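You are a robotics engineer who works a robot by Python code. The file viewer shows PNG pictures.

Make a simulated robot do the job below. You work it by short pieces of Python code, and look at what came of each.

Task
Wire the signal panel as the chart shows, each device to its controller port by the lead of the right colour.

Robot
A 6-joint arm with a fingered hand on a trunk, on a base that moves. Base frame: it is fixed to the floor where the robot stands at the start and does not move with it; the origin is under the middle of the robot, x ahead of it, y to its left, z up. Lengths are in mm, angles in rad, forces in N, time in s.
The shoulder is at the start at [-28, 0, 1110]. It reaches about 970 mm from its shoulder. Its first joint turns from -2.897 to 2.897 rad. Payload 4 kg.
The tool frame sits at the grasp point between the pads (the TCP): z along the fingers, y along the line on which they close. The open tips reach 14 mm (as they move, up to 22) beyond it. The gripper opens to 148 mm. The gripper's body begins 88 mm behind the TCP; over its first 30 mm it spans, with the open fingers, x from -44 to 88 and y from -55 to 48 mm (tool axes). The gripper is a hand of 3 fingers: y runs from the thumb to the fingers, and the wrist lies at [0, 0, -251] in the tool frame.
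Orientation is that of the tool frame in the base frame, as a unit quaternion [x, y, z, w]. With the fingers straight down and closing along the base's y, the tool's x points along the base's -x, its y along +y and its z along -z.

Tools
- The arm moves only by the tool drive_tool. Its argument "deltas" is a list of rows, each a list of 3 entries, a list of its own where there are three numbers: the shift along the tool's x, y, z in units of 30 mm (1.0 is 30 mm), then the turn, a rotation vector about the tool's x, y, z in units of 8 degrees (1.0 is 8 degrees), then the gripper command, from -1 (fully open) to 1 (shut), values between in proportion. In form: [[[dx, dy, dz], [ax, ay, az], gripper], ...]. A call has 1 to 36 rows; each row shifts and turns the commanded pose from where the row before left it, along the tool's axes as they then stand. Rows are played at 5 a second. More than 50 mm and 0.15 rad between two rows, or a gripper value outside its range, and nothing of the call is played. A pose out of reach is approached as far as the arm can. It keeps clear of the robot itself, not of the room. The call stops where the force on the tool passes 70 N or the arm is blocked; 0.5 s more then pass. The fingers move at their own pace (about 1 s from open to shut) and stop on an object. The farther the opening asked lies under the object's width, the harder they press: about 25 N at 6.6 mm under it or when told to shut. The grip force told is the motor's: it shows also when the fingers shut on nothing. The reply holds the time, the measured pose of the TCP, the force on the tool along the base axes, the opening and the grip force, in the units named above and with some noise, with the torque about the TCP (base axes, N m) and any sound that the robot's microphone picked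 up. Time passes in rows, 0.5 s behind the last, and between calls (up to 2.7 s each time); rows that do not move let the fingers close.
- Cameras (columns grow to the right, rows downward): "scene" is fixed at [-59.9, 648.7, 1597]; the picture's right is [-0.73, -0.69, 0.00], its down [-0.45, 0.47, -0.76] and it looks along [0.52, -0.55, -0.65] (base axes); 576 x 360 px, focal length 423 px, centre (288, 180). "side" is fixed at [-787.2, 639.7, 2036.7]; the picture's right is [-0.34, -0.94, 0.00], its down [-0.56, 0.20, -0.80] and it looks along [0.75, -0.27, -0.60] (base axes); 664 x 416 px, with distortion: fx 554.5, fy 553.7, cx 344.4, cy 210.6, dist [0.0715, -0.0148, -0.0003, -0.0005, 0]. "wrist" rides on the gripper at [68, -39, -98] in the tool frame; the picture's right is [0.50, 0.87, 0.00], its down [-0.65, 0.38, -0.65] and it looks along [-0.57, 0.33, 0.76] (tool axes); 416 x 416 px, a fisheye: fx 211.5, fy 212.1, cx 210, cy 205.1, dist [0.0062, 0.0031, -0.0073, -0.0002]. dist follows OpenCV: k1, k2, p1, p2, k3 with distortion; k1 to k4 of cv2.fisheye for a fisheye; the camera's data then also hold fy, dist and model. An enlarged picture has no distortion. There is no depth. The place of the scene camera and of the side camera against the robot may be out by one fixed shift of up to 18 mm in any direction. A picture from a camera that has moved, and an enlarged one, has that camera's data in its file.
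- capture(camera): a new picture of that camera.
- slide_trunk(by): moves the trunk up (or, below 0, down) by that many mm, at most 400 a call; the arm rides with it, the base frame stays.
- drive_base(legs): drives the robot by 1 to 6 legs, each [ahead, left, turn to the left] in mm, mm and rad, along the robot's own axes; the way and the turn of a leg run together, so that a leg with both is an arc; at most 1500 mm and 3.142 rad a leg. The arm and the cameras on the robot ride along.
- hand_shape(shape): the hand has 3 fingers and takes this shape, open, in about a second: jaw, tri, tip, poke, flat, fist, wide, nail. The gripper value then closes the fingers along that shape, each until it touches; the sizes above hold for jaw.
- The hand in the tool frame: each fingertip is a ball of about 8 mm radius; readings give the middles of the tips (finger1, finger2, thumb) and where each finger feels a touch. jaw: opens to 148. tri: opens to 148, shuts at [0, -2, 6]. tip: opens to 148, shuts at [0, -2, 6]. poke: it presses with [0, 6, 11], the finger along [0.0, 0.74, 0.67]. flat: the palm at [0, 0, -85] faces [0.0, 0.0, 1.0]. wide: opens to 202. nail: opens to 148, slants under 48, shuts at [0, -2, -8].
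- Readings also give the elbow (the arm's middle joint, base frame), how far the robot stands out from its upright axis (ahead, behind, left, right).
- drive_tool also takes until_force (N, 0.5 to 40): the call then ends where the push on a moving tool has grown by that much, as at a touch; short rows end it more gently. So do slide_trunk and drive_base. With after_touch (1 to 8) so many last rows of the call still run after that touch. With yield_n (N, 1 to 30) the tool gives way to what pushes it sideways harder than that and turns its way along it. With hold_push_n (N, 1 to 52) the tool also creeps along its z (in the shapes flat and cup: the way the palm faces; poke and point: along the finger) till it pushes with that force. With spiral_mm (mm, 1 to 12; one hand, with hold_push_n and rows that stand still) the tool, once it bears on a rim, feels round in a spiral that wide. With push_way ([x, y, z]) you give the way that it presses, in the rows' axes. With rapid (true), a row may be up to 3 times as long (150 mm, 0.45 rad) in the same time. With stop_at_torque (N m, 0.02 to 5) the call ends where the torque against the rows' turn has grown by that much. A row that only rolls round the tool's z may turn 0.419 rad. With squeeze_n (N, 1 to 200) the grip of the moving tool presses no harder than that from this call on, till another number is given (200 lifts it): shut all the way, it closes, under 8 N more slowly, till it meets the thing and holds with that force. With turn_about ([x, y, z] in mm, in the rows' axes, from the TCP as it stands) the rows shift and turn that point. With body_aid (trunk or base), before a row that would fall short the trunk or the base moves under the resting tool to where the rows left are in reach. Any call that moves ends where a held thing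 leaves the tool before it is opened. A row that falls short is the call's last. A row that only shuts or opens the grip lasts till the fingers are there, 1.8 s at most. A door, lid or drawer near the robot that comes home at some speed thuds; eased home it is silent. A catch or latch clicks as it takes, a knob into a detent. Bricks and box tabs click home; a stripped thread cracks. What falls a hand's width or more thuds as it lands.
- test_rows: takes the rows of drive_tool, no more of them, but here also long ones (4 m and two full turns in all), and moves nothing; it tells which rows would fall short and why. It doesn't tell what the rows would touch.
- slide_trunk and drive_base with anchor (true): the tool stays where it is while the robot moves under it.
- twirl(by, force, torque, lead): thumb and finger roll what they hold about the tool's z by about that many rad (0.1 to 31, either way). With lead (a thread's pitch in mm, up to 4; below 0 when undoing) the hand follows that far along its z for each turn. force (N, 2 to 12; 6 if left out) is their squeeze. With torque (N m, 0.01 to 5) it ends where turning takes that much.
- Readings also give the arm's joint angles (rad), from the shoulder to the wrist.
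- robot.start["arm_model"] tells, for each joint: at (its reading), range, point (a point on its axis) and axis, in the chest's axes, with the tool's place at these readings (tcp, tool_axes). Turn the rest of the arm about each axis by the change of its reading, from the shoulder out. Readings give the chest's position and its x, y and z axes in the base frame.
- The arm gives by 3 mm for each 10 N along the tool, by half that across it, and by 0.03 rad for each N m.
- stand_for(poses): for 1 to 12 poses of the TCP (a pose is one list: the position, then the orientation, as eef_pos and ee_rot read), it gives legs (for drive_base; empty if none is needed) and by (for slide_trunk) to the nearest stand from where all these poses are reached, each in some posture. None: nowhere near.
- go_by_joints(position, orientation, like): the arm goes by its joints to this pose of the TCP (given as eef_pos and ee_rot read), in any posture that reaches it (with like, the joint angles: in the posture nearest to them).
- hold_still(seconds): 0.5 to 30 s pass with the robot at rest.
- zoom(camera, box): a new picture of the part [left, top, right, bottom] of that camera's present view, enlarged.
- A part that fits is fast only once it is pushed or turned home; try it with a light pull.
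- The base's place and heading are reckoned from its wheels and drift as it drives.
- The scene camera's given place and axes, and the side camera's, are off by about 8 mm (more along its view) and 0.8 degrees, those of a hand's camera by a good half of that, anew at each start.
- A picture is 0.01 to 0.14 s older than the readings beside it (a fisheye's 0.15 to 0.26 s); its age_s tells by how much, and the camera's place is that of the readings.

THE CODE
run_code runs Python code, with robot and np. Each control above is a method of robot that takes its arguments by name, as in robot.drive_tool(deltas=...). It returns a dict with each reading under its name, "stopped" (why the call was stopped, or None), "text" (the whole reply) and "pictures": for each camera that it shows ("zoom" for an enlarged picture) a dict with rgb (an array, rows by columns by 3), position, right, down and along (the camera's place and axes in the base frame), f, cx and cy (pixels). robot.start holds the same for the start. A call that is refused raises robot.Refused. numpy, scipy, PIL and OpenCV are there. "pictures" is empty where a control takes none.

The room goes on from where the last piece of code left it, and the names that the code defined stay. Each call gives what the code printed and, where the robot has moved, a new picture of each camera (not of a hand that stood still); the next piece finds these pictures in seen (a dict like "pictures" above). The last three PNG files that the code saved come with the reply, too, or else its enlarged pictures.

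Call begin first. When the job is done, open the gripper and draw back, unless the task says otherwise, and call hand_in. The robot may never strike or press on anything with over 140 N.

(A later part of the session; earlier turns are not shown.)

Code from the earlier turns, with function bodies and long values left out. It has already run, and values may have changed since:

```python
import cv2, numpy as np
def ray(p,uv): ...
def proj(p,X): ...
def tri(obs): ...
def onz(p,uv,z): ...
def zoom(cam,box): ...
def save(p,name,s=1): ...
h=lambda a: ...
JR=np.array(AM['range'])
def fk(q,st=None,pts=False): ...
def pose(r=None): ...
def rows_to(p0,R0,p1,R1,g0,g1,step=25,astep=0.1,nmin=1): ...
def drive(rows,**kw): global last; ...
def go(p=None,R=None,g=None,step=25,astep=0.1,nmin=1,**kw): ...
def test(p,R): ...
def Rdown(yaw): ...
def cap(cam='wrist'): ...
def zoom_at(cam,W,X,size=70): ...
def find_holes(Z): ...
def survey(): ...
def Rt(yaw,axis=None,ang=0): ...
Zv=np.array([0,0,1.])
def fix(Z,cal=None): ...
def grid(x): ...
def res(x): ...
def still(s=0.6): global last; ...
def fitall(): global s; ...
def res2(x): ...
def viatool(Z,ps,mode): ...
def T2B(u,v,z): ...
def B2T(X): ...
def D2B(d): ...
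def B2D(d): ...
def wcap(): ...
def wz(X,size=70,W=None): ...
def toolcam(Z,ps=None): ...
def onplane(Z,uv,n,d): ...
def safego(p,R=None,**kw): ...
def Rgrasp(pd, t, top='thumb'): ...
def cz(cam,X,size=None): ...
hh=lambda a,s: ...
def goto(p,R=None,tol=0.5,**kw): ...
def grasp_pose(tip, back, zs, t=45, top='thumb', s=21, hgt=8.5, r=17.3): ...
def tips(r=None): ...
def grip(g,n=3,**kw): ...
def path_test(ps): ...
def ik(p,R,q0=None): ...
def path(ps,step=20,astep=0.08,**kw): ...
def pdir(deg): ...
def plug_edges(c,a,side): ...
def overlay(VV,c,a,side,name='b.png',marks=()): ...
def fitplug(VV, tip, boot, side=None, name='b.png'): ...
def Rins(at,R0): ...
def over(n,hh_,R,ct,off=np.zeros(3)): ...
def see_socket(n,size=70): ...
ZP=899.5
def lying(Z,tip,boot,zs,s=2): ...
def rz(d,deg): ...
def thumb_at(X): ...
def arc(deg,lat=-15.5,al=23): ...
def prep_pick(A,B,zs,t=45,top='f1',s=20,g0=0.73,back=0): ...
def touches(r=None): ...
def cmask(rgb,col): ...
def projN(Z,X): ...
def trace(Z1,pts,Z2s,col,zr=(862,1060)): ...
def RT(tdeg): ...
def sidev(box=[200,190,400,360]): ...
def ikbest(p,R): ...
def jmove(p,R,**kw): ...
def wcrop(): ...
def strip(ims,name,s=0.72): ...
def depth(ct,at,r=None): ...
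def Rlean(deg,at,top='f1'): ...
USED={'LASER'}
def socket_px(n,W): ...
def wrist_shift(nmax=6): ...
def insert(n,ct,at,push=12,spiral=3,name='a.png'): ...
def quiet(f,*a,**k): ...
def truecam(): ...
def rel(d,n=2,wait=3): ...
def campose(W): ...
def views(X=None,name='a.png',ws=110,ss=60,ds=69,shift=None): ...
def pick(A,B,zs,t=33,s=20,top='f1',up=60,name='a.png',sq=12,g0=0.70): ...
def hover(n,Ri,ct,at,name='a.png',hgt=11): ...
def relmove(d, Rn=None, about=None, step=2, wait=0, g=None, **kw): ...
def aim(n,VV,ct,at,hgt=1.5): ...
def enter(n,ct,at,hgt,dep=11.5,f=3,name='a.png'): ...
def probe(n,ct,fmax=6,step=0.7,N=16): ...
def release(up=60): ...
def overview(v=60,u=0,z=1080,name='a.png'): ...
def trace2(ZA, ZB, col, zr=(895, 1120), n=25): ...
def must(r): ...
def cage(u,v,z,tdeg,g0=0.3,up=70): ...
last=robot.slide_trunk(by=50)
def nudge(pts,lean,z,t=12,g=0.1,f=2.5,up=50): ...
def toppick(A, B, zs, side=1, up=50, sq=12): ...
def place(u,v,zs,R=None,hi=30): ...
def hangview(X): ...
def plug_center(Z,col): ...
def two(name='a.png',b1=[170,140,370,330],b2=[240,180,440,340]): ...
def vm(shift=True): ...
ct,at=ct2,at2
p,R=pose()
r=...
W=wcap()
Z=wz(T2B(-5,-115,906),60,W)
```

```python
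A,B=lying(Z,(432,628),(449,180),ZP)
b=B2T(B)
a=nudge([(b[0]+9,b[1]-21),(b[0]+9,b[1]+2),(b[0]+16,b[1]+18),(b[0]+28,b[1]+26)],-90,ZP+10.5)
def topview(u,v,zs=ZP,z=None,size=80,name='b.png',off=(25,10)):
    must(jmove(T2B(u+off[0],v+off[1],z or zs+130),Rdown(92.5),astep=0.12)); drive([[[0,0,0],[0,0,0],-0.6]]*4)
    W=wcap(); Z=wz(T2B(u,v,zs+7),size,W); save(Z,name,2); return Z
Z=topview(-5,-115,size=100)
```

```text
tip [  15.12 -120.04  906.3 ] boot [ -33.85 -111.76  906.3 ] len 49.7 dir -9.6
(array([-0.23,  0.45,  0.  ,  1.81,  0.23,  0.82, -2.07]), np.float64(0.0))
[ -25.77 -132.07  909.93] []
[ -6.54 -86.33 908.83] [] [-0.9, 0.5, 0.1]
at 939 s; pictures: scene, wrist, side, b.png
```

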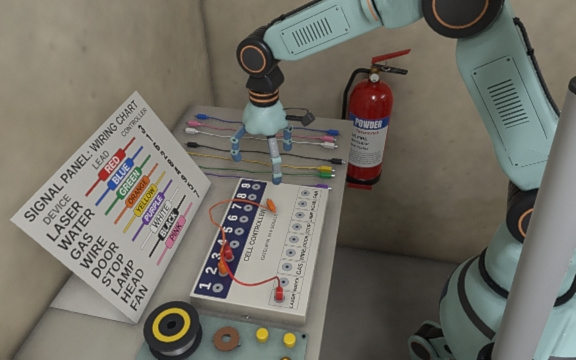

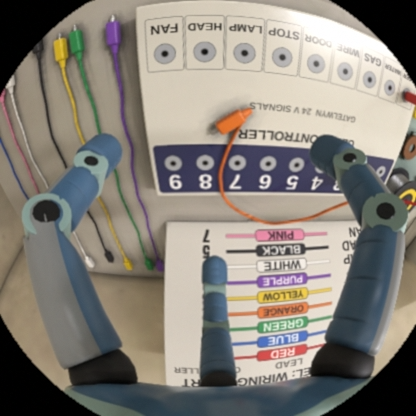

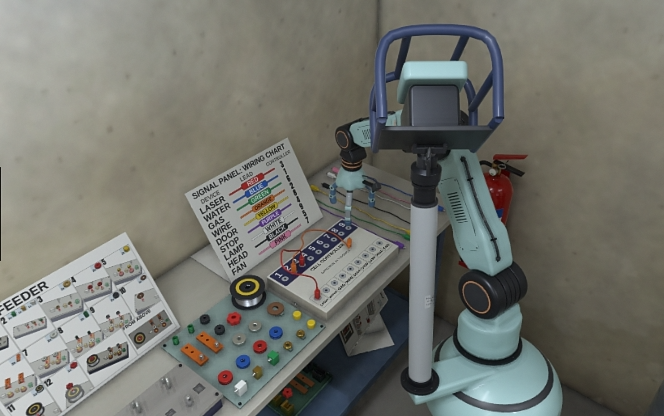

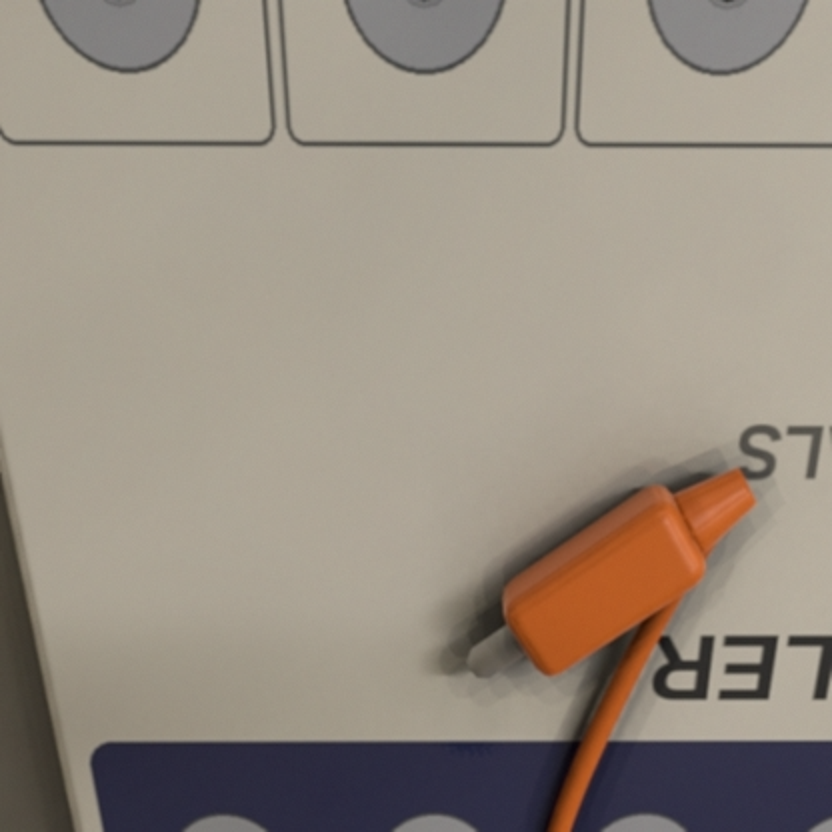

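```python
A,B=lying(Z,(470,670),(747,485),ZP)
def turnplug(A,B,zs,dth,lean,along=36,lat=17.5,z=10.5,c=7,**kw):
    a=B2T(A)[:2];b=B2T(B)[:2]; d=(a-b)/np.linalg.norm(a-b); n=np.array([-d[1],d[0]])*np.sign(dth); C=b+d*c
    def rot(x,t): t=np.deg2rad(t); return np.array([[np.cos(t),-np.sin(t)],[np.sin(t),np.cos(t)]])@x
    pts=[C+d*(along-c)-n*lat]+[C+rot(d*(along-c-2)-n*15,t) for t in np.linspace(0,dth,int(abs(dth)/15)+2)[1:]]
    print(np.round(pts))
    return nudge([tuple(q) for q in pts],lean,zs+z,**kw)
a=turnplug(A,B,ZP,-95,-90)
Z=topview(-5,-85,size=110)
```

```text
tip [  23.51 -108.5   906.3 ] boot [ -4.22 -67.72 906.3 ] len 49.3 dir -55.8
[[  30.  -88.]
 [  23.  -93.]
 [  18.  -98.]
 [  12. -102.]
 [   5. -104.]
 [  -3. -104.]
 [ -10. -103.]
 [ -17. -100.]]
(array([-0.34,  0.54,  0.  ,  1.65,  0.2 ,  0.87, -1.93]), np.float64(0.0))
STOPPED: stopped in row 11: the force on the tool changed by as much as was asked; the commanded pose now lies on the row's line, as far along as the tool got
[ 30.11 -88.23 911.75] []
[-17.55 -98.86 911.31] [] [0.7, 0.1, 1.4]
at 961 s; pictures: scene, wrist, side, b.png
```

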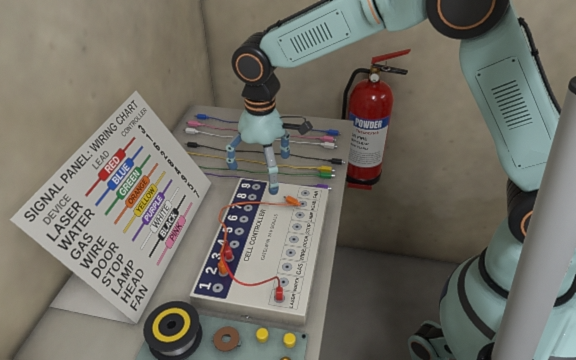

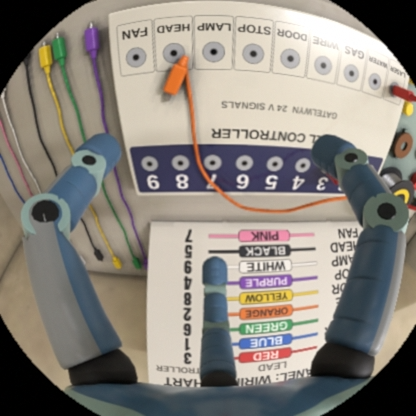

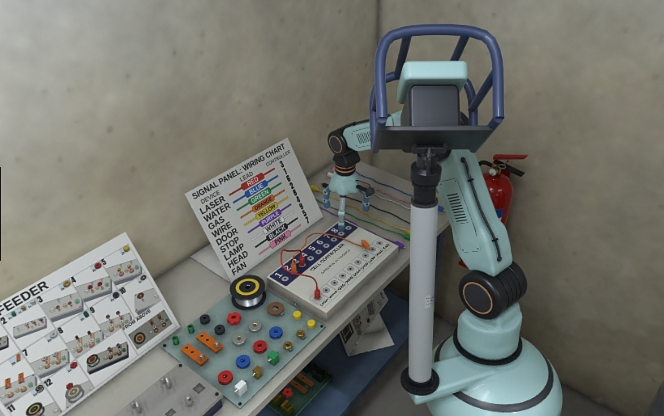

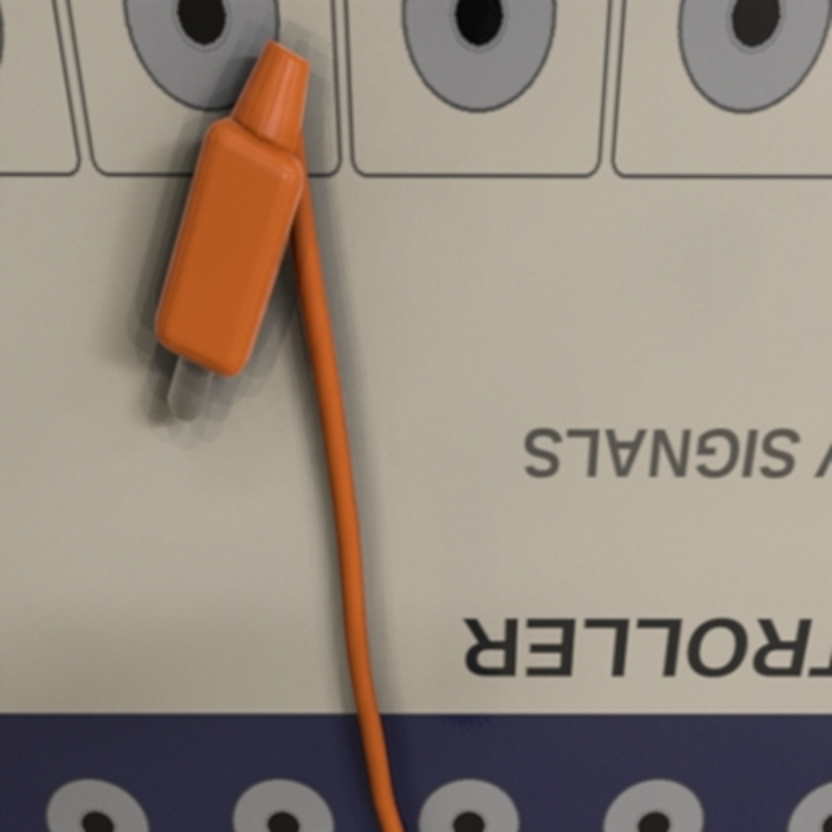

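```python
A,B=lying(Z,(183,418),(291,47),ZP)
def Rtop(pdeg,side):
    y=rz(pdir(pdeg),-90*side); return np.column_stack([np.cross(y,-Zv),y,-Zv])
for sd in (1,-1):
    print(sd,[ikbest(T2B(-40,-115,915),Rtop(d,sd))[0][6].round(2) for d in (-20,-60,-90,-110,-130)])
```

```text
tip [ -14.99 -123.35  906.3 ] boot [ -60.1 -102.3  906.3] len 49.8 dir -25.0
1 [np.float64(1.68), np.float64(2.38), np.float64(2.9), np.float64(-3.0), np.float64(-2.69)]
-1 [np.float64(-1.46), np.float64(-0.77), np.float64(-0.24), np.float64(0.11), np.float64(0.46)]
at 961 s; pictures: none, as the robot has not moved
```

```python
print(JR[6])
def toppick2(A,B,zs,side=1,up=50,sq=10,hi=2.2,g0=0.62,lift=18):
    pd=(A-B)*[1,1,0];pd/=np.linalg.norm(pd); y=rz(pd,-90*side); R=np.column_stack([np.cross(y,-Zv),y,-Zv])
    p=(A+B)/2+y*6; p[2]=zs+14.5; print('ik',*ikbest(p,R))
    drive([[[0,0,0],[0,0,0],0.5]]*4+[[[0,0,0],[0,0,0],g0]]*3)
    must(jmove(p+Zv*up,R,astep=0.12)); safego(p+Zv*20,R,step=10); still(0.5)
    r=go(p-Zv*2,R,step=2,until_force=2.2); print('down',tips()[:,2]-zs,touches())
    if hi: relmove(Zv*hi,wait=2); print(tips()[:,2]-zs)
    a=wcrop()
    r=drive([[[0,0,0],[0,0,0],1.0]]*6,squeeze_n=sq); print(r['grasp_force'],r['fingertips'],r.get('touch')); b=wcrop()
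    r=relmove(Zv*lift,step=5,wait=2); print(r['grasp_force'],r['fingertips'],r.get('touch')); c=wcrop()
    strip([a,b,c],'b.png',1.0)
    return R
Rt=toppick2(A,B,ZP,side=1)
```

```text
[-3.  3.]
ik [-0.27  0.42  0.    1.9  -0.06  0.68  1.76] 0.0
STOPPED: stopped in row 11: the force on the tool changed by as much as was asked; the commanded pose now lies on the row's line, as far along as the tool got
down [12.82 11.89 12.29] []
[14.24 13.32 13.65]
6.7 [[8.5, 7.9, 3.9], [-7.0, 8.3, 3.0], [0.3, -17.2, 6.3]] [[7.4, 2.6, 3.4], [-5.5, 3.4, 5.1], [-0.1, -11.4, 5.8]]
6.8 [[8.5, 7.9, 3.9], [-7.2, 7.6, 4.7], [-0.7, -16.9, 7.3]] [[7.1, 2.9, 5.0], [-6.4, 3.3, 5.6], [-0.3, -10.7, 6.1]]
at 979 s; pictures: scene, wrist, side, b.png
```

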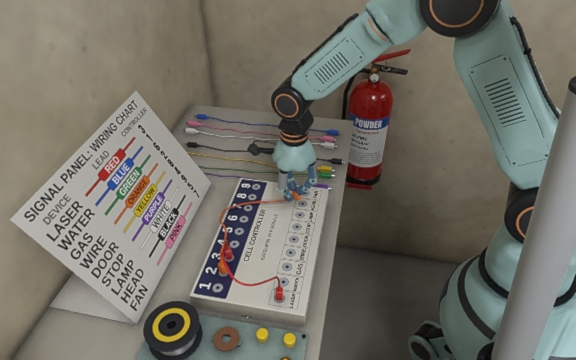

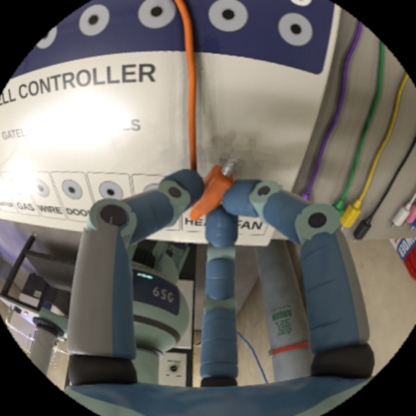

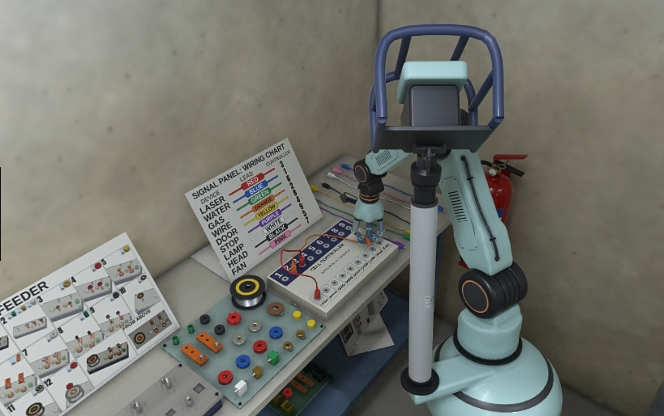

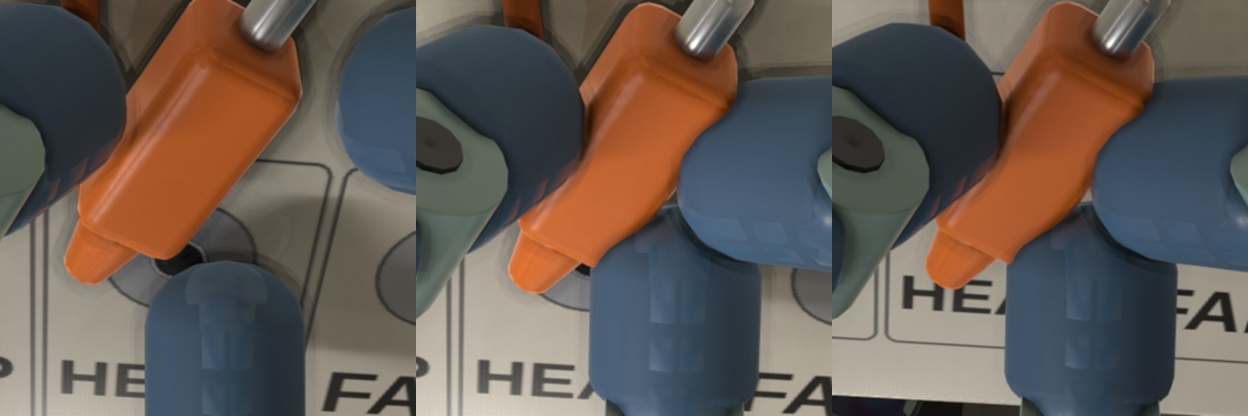

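```python
Rn=Rtop(-88,1); pn=T2B(-30,-105,ZP+19)+Rn[:,1]*5.5
print(ikbest(pn,Rn))
r=must(path([(pn+Zv*14,Rn)],step=5,astep=0.06)); print(r['grasp_force'],r.get('touch'))
r=go(pn-Zv*3,Rn,step=2,until_force=1.8); print(tips()[:,2]-ZP,touches()); a=cap()['rgb']
drive([[[0,0,0],[0,0,0],0.6]]*4); relmove(Zv*50,step=8)
save(a,'a.png',2)
Z=topview(-30,-105,size=110)
```

```text
(array([-0.3 ,  0.41,  0.  ,  1.9 , -0.07,  0.7 ,  2.89]), np.float64(0.0))
6.8 [[6.9, 3.3, 5.7], [-5.7, 3.1, 6.4], [-0.4, -11.2, 6.3]]
STOPPED: stopped in row 9: the force on the tool changed by as much as was asked; the commanded pose now lies on the row's line, as far along as the tool got
[14.64 14.57 11.2 ] [array([ -37.8, -110.4,  913. ]), array([-39.6, -98.8, 912.3]), array([ -23.6, -104.6,  911.6])]
at 998 s; pictures: scene, wrist, side, a.png, b.png
```

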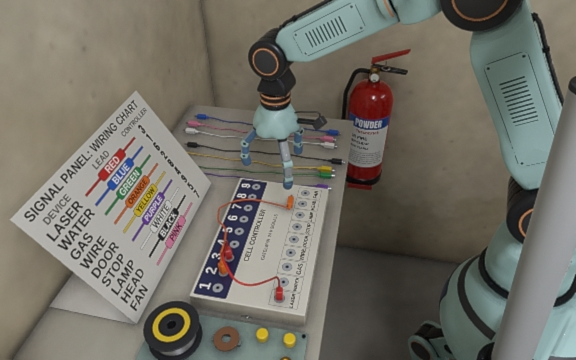

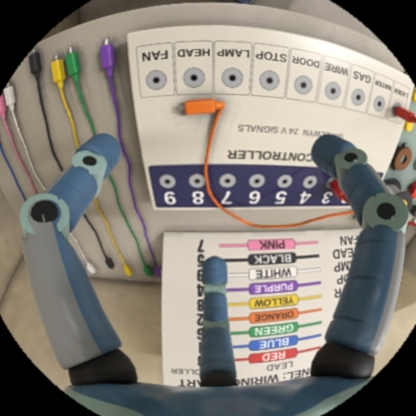

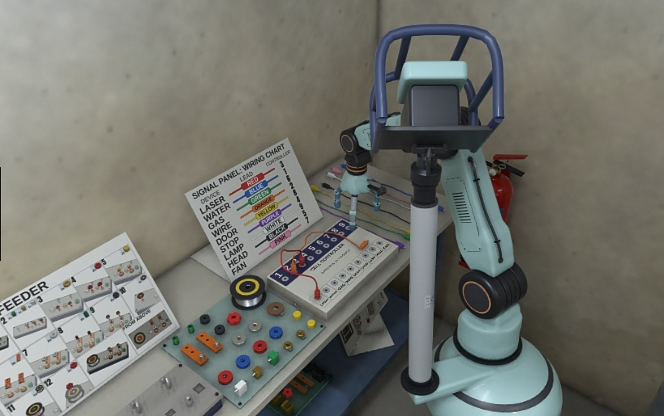

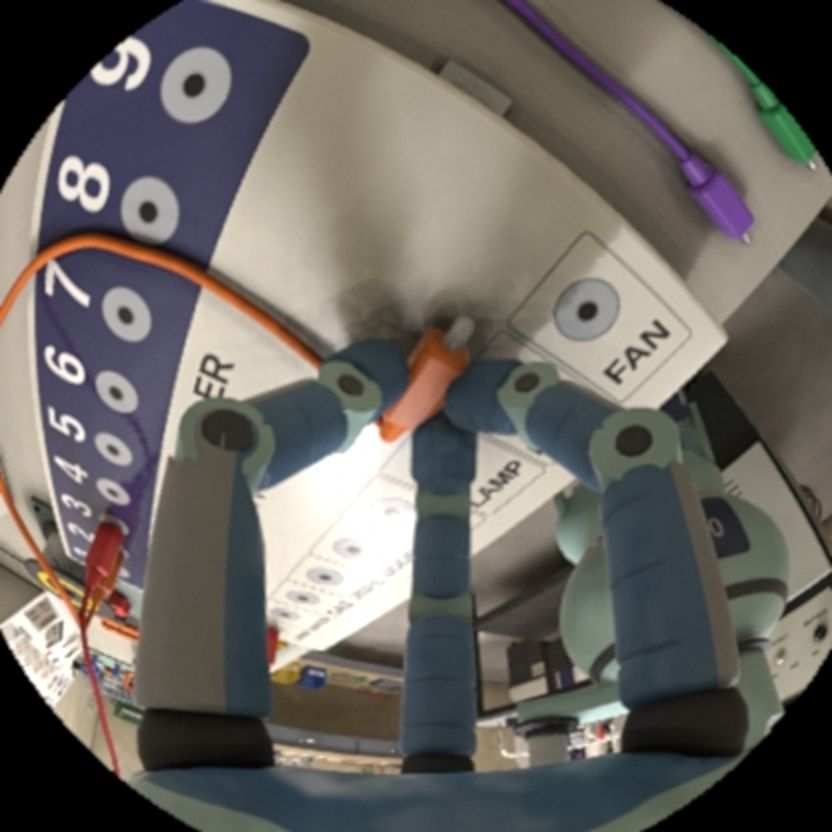

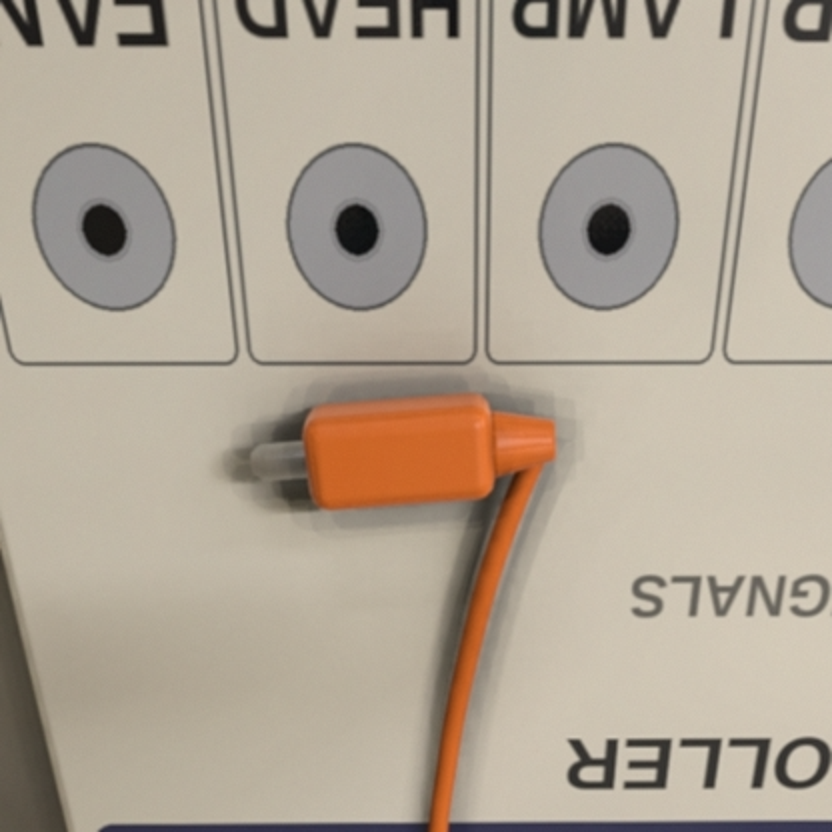

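```python
A,B=lying(Z,(251,463),(557,440),ZP)
pick(A,B,ZP,t=33,s=20,sq=11)
two('b.png')
```

```text
tip [ -32.73 -133.14  906.3 ] boot [-36.13 -83.2  906.3 ] len 50.1 dir -86.1
ik [-0.59  0.46  0.    2.   -1.    0.81 -2.91] 0.0
Traceback (most recent call last):
  File "code117", line 2, in <module>
    pick(A,B,ZP,t=33,s=20,sq=11)
    ~~~~^^^^^^^^^^^^^^^^^^^^^^^^
  File "code69", line 28, in pick
    jmove(p+Zv*up,R,astep=0.12); safego(p+Zv*18,R,step=10); still(0.5)
    ~~~~~^^^^^^^^^^^^^^^^^^^^^^
  File "code58", line 15, in jmove
    return path(ps,**kw)
  File "code31", line 12, in path
    if not tx.startswith('every row'): raise Exception('unreachable: '+tx)
                                       ^^^^^^^^^^^^^^^^^^^^^^^^^^^^^^^^^^^
Exception: unreachable: would fall short: row 6, 7, 8, 9 (row 6: joint 4 at its end (1 is at the shoulder); short by 6.0 mm and 0.332 rad; another posture of the arm reaches the last pose; with body_aid the robot looks for a place from which the rows are in reach)
fingertips at the last pose, as now bent (base frame): [[437.0, 130.0, 982.0], [423.0, 134.0, 974.0], [438.0, 146.0, 973.0]]
at 1002 s; pictures: scene, wrist, side
```

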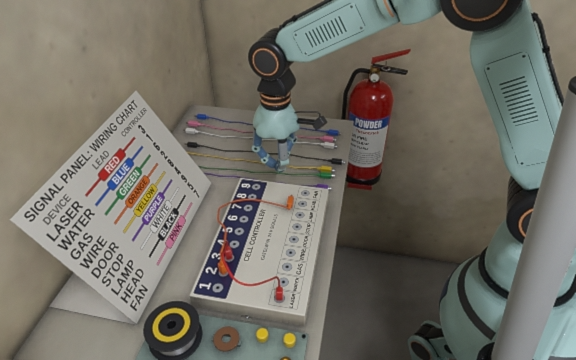

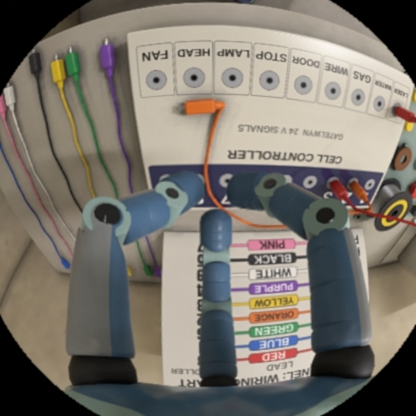

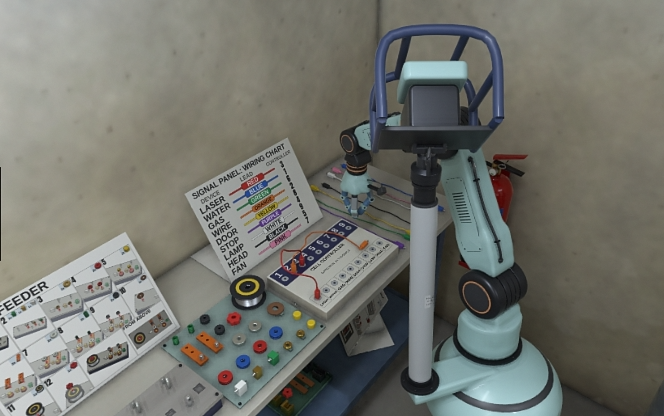

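```python
pg,Rg=grasp_pose(A,B,ZP,t=33,top='f1',s=20,hgt=9,r=18.5)
print(last['joint angles'])
ps=[(pg+Zv*110,Rgrasp(pdir(150),10,'f1')),(pg+Zv*90,Rgrasp(pdir(-170),33,'f1')),(pg+Zv*70,Rgrasp(pdir(-128),33,'f1')),(pg+Zv*60,Rg),(pg,Rg)]
print(path_test(ps))
q=np.array(last['joint angles'])
for p_,R_ in ps: q,e=ik(p_,R_,q); print(q,e)
for dg in (90,110,130,-90,-60):
    Ri=Rlean(dg,at); print(dg,ikbest(over('WIRE',5,Ri,ct),Ri))
```

```text
[-0.344, 0.298, 0.0, 1.695, -0.051, 1.016, -1.243]
would fall short: row 8 (row 8: joint 6 at its end (1 is at the shoulder); short by 1.0 mm and 0.07 rad; another posture of the arm reaches the last pose; with body_aid the robot looks for a place from which the rows are in reach)
fingertips at the last pose, as now bent (base frame): [[437.0, 130.0, 922.0], [424.0, 134.0, 914.0], [438.0, 146.0, 913.0]]
[-0.29  0.34  0.    1.64  0.    1.19 -1.85] 0.0
[-0.4   0.63  0.    1.32 -0.23  1.61 -2.37] 0.0
[-0.54  0.52  0.    1.61 -0.55  1.31 -2.76] 0.0
[-0.61  0.34  0.    2.   -0.93  0.9  -3.  ] 6.2
[-0.59  0.46  0.    2.   -1.    0.81 -2.91] 0.0
90 (array([-0.95,  0.49,  0.  ,  1.96, -0.8 ,  1.04,  0.44]), np.float64(0.0))
110 (array([-0.98,  0.41,  0.  ,  2.15, -1.03,  0.87,  0.37]), np.float64(0.0))
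130 (array([-0.96,  0.32,  0.  ,  2.32, -1.34,  0.7 ,  0.34]), np.float64(0.0))
-90 (array([-0.26,  0.43,  0.  ,  1.98,  0.69,  0.92,  1.79]), np.float64(0.0))
-60 (array([-0.35,  0.56,  0.  ,  1.72,  0.41,  1.18,  1.63]), np.float64(0.0))
at 1002 s; pictures: scene, wrist, side
```

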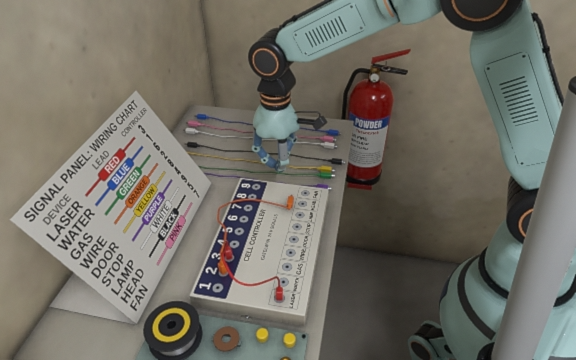

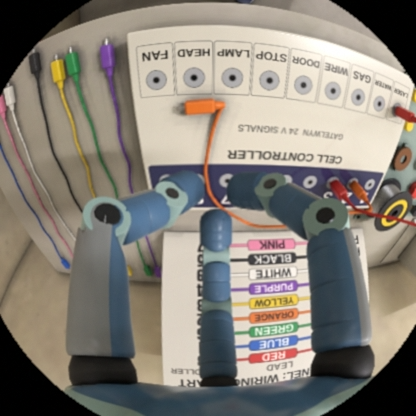

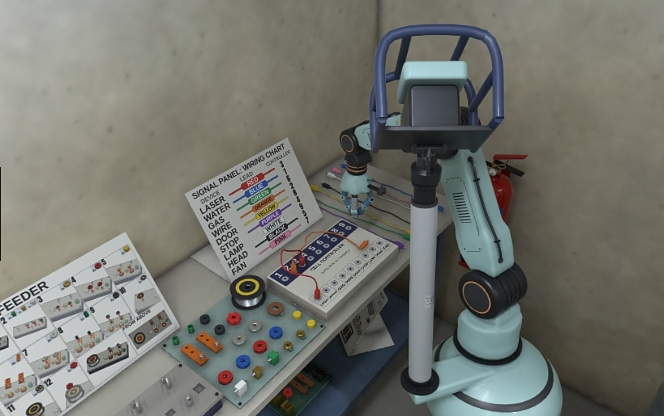

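```python
C=(A+B)/2; A2=C+rz(A-C,-5); B2=C+rz(B-C,-5)
pg,Rg=grasp_pose(A2,B2,ZP,t=33,top='f1',s=20,hgt=9,r=18.5)
ps=[(pg+Zv*110,Rgrasp(pdir(150),10,'f1')),(pg+Zv*90,Rgrasp(pdir(-170),33,'f1')),(pg+Zv*60,Rgrasp(pdir(-128),33,'f1')),(pg+Zv*25,Rg)]
r=must(path(ps,step=12,astep=0.1)); print(r['joint angles'])
pick(A2,B2,ZP,t=33,s=20,sq=11,up=22)
print(last['joint angles'])
two('b.png')
```

```text
[-0.593, 0.428, 0.0, 1.958, -0.902, 0.892, -2.95]
ik [-0.59  0.48  0.    1.96 -0.94  0.86 -2.9 ] 0.0
STOPPED: stopped in row 11: the force on the tool changed by as much as was asked; the commanded pose now lies on the row's line, as far along as the tool got
down [26.87 11.39 10.82] [None, None, array([ -18.7, -104.3,  900.6])] [0.9, 0.1, 0.0]
pinch 4.0 [np.float64(14.2), np.float64(12.9), np.float64(12.1)]
held 11.7 [[10.0, 4.3, 6.7], [-11.4, 6.7, 5.7], [-0.4, -15.6, 4.4]] [[5.1, 8.8, 13.6], [-8.9, 2.4, 4.6], [-2.3, -12.0, 5.4]]
[-0.592, 0.435, 0.0, 1.957, -0.909, 0.895, -2.939]
at 1018 s; pictures: scene, wrist, side, a.png, b.png
```

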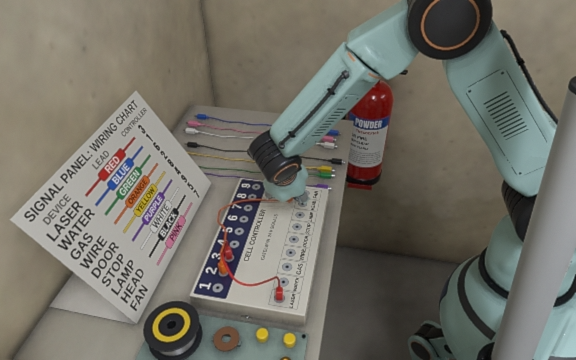

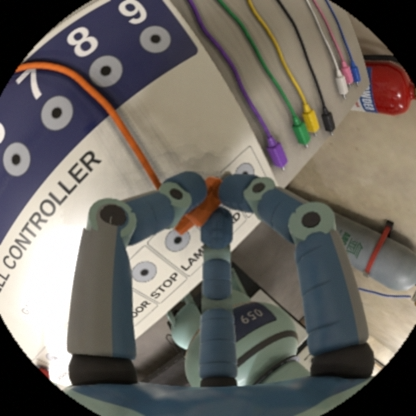

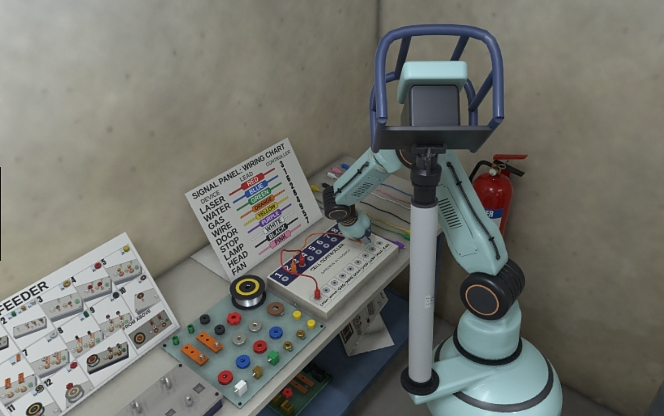

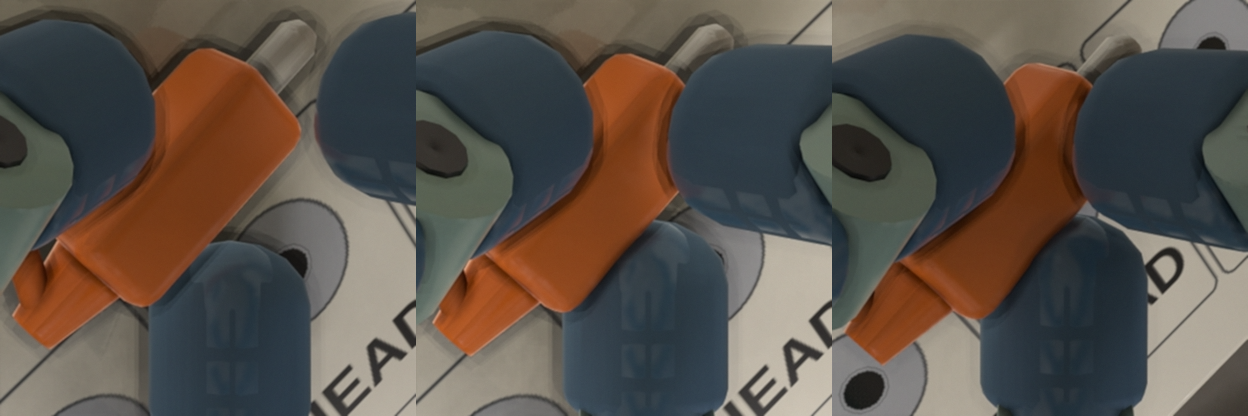

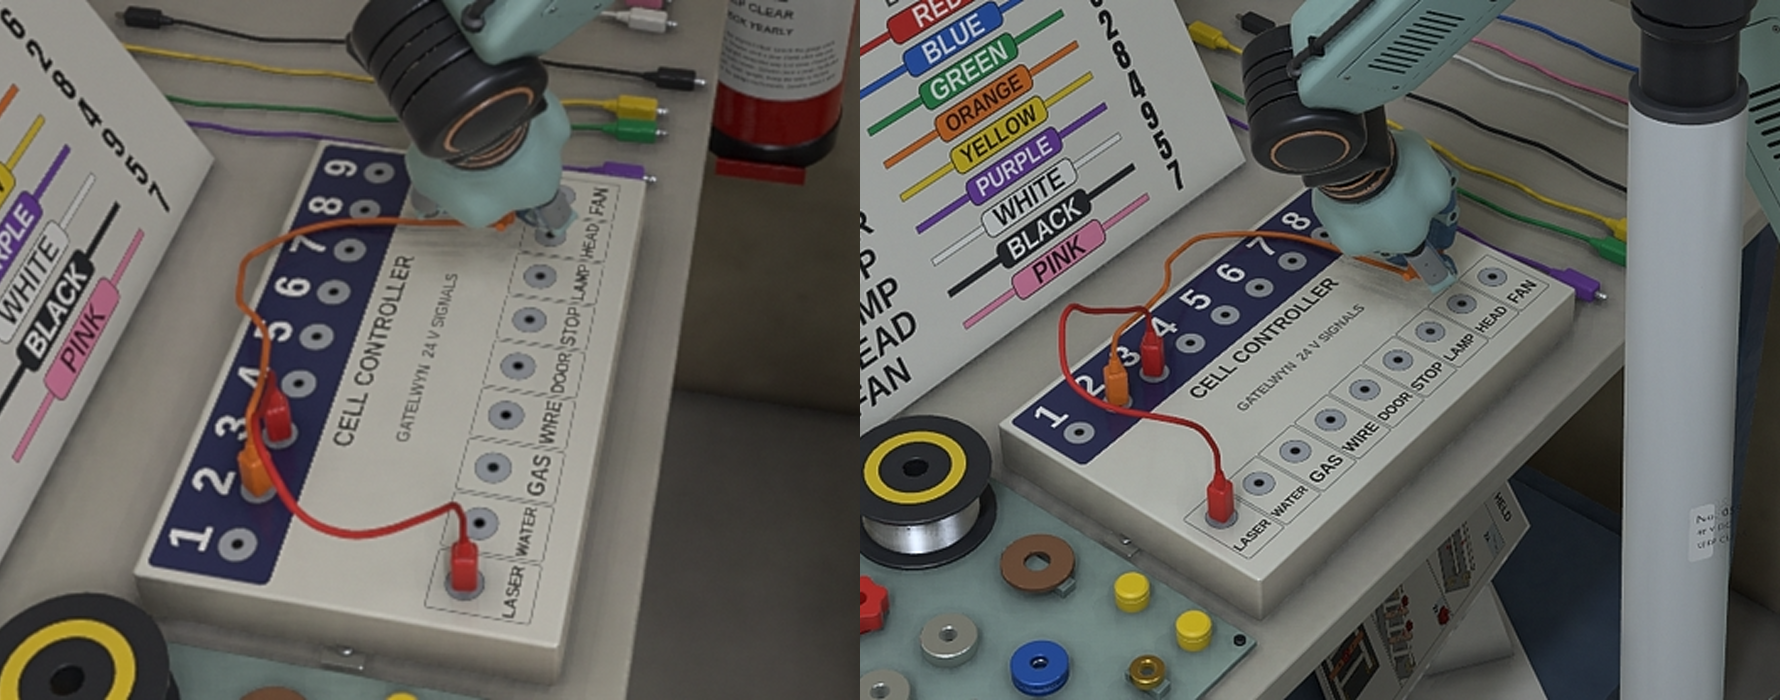

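```python
ps=[(T2B(-36,-100,945),Rgrasp(pdir(-128),33,'f1')),(T2B(-40,-85,960),Rgrasp(pdir(-170),22,'f1')),(T2B(-45,-60,965),Rgrasp(pdir(150),8,'f1')),(T2B(-50,-30,965),Rgrasp(pdir(105),0,'f1'))]
r=must(path(ps,step=10,astep=0.08)); print(r['grasp_force'],r['fingertips'],r.get('touch'))
def pivot(n=6,sq=15,rad=1.8):
    a=wcrop()
    for i in range(n):
        quiet(grip,1.0,4,squeeze_n=1.5); r=grip(1.0,5,squeeze_n=sq)
        if np.hypot(*r['fingertips'][0][:2])<rad or r['grip_width']<4: break
    b=wcrop(); strip([a,b],'b.png',1.0)
pivot(3,13)
two('c.png')
```

```text
10.5 [[8.8, 4.0, 5.3], [-11.8, 6.6, 5.0], [-0.4, -15.6, 4.4]] [[5.8, 6.2, 14.1], [-8.9, 2.7, 4.9], [-1.8, -9.6, 4.6]]
1.0 w 11.6 F 9.4 tips [[2.9, 1.4, 2.4], [-11.3, 8.1, 6.8], [-0.4, -13.9, 6.2]] touch [[-1.3, 2.7, 11.2], [-9.4, 2.5, 6.5], [-3.6, -9.6, 6.6]] wf [0.22, 0.13, -0.3]
1.0 w 12.3 F 9.1 tips [[2.7, 1.3, 1.9], [-10.2, 8.6, 6.6], [-0.8, -14.7, 5.2]] touch [[-2.0, 3.2, 10.0], [-7.7, 3.3, 4.6], [-3.5, -9.7, 6.6]] wf [-0.02, -0.09, -0.19]
1.0 w 11.1 F 9.2 tips [[2.2, -0.1, 1.4], [-11.2, 7.1, 6.0], [-0.2, -15.8, 5.0]] touch [[-2.9, 1.2, 8.7], [-8.0, 3.3, 5.3], [-3.1, -9.9, 6.0]] wf [0.25, -0.11, -0.15]
at 1034 s; pictures: scene, wrist, side, b.png, c.png
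```

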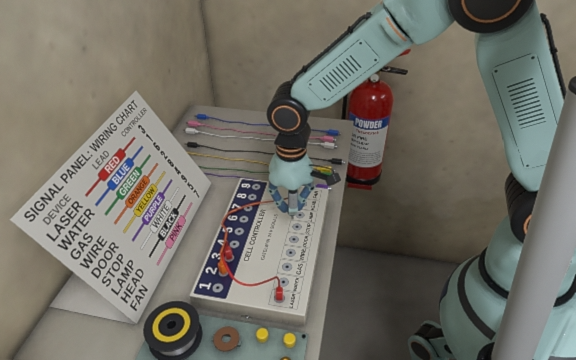

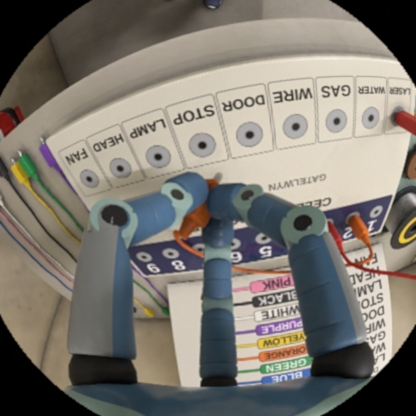

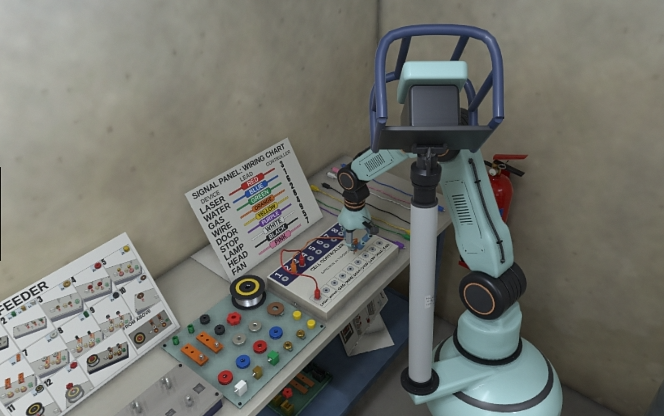

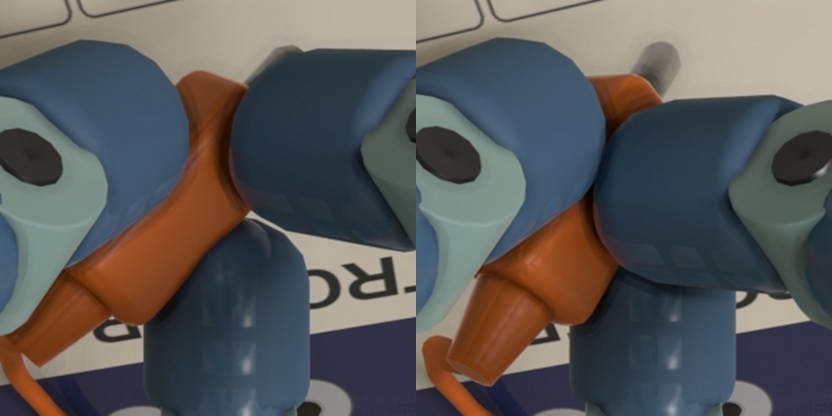

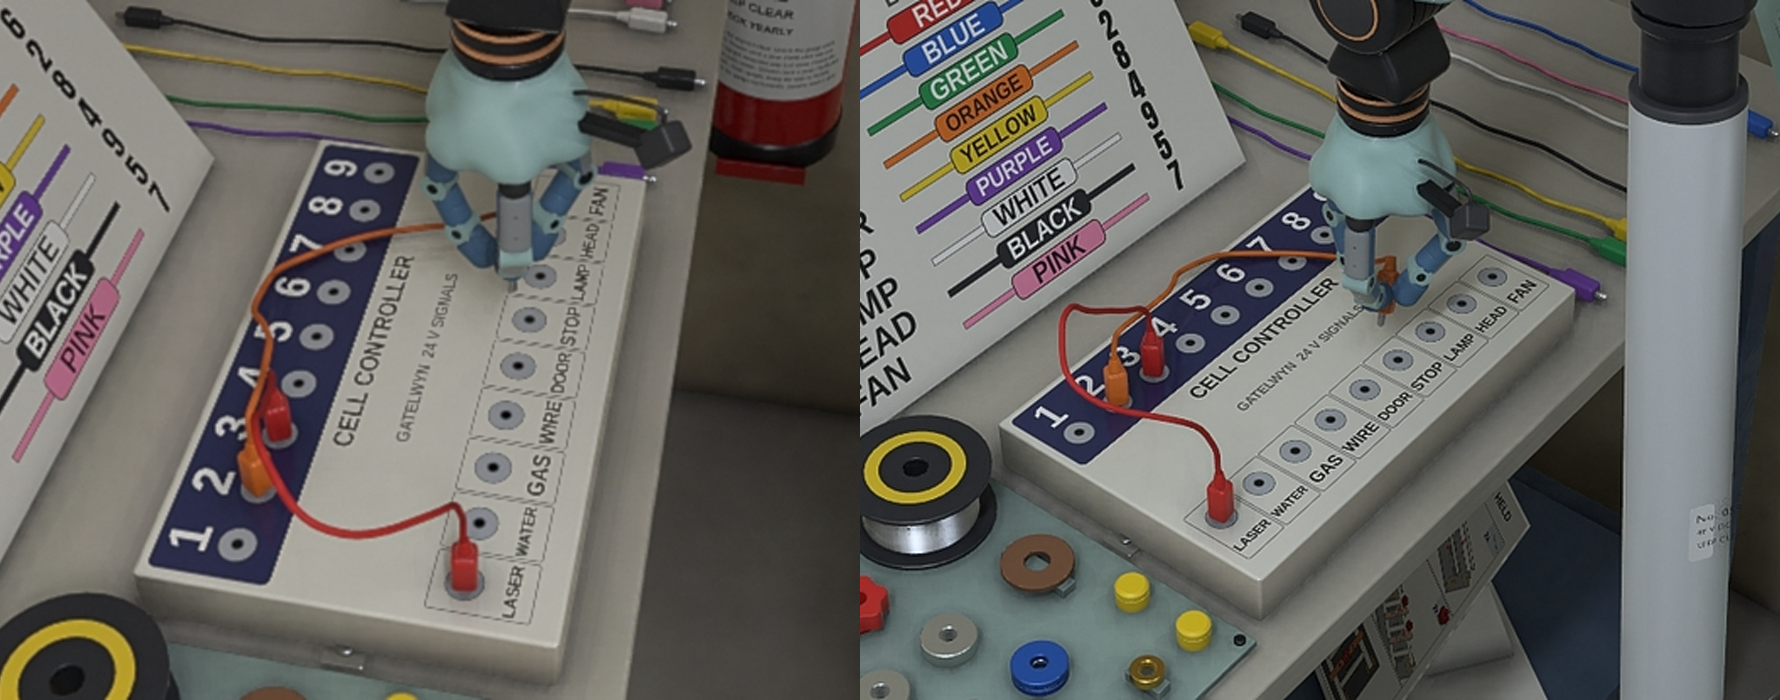

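```python
VV=vm()
```

```text
wrist shift [ 0.58  0.1  -0.02] ['DOOR', 'STOP', 'WIRE', 'LAMP', 'GAS', 'HEAD'] res 0.09
marks [[[318, 208], [116, 511]], [[893, 424], [875, 58]], [[1489, 393], [1548, 129]]]
at 1034 s; pictures: a.png
```

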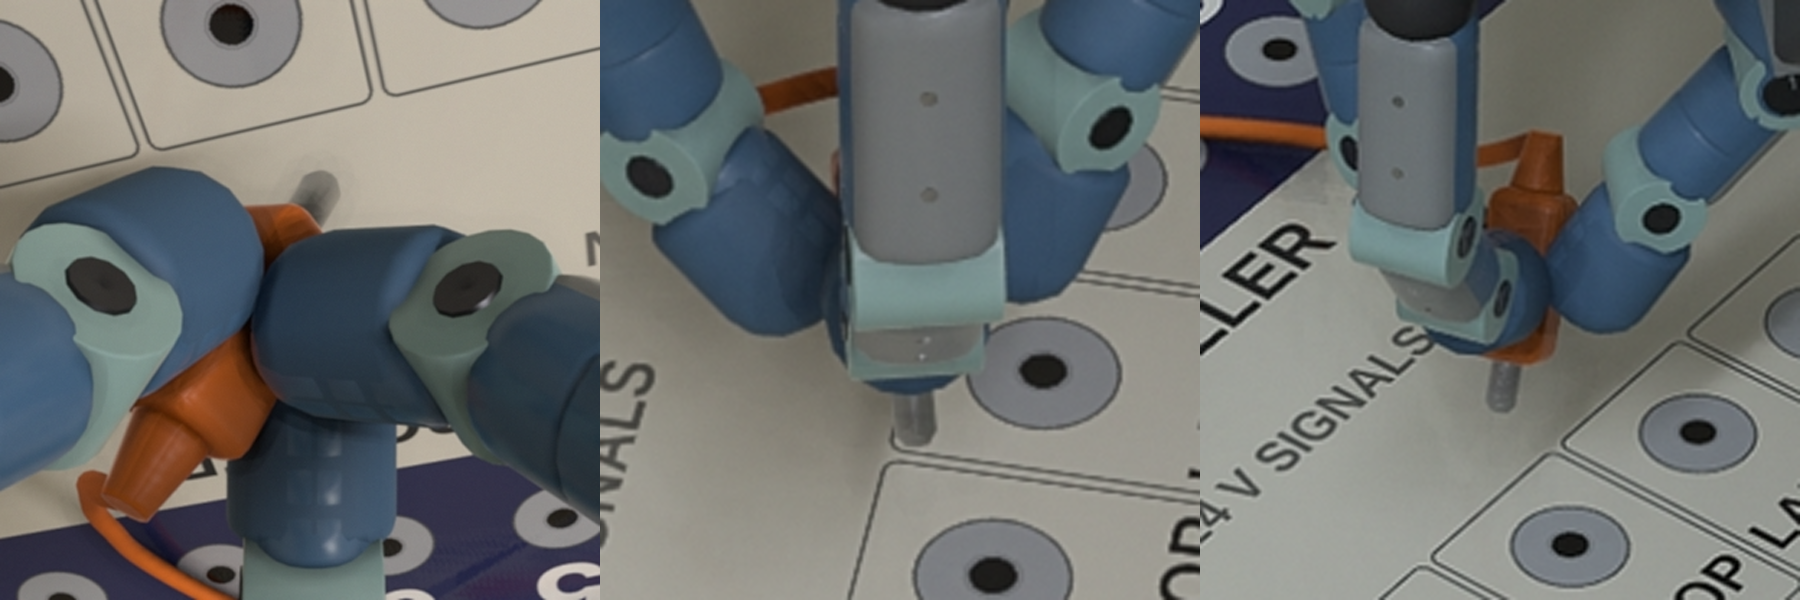

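```python
ct,at=fitplug(VV,[(320,189),(914,428),(1502,398)],[(126,507),(1546,134)],name=None)
depth(ct,at)
Ri=Rlean(95,at); print(ikbest(over('WIRE',5,Ri,ct),Ri))
r=must(path([(over('WIRE',30,Ri,ct),Ri)],step=8,until_force=3))
VV=hover('WIRE',Ri,ct,at)
```

```text
tip(tool) [ 4.34  0.86 28.63] axis(tool) [0.51 0.24 0.83] alpha 34.2 | tip(table) [-54.55 -27.81 936.21] axis [-0.2   0.53 -0.83] res 0.37
contacts (along from front face, above axis): [(12.6, 6.2), (17.5, 5.5), (17.6, 2.7)]
(array([-0.97,  0.45,  0.  ,  2.05, -0.91,  0.96,  0.48]), np.float64(0.0))
wrist shift [-0.86  0.83  1.2 ] ['WATER', 'GAS', 'WIRE', 'DOOR', 'STOP', 'LAMP'] res 0.13
grip 9.5 [[-1.8, 1.2, 8.1], [-9.6, 3.6, 5.5], [-1.8, -10.0, 5.2]] tip-socket [-1.7  -0.43 11.63] axis [ 0.    0.01 -1.  ]
marks [[[318, 200], [142, 489]], [[910, 354], [911, 94]], [[1526, 357], [1528, 149]]]
at 1040 s; pictures: scene, wrist, side, a.png
```

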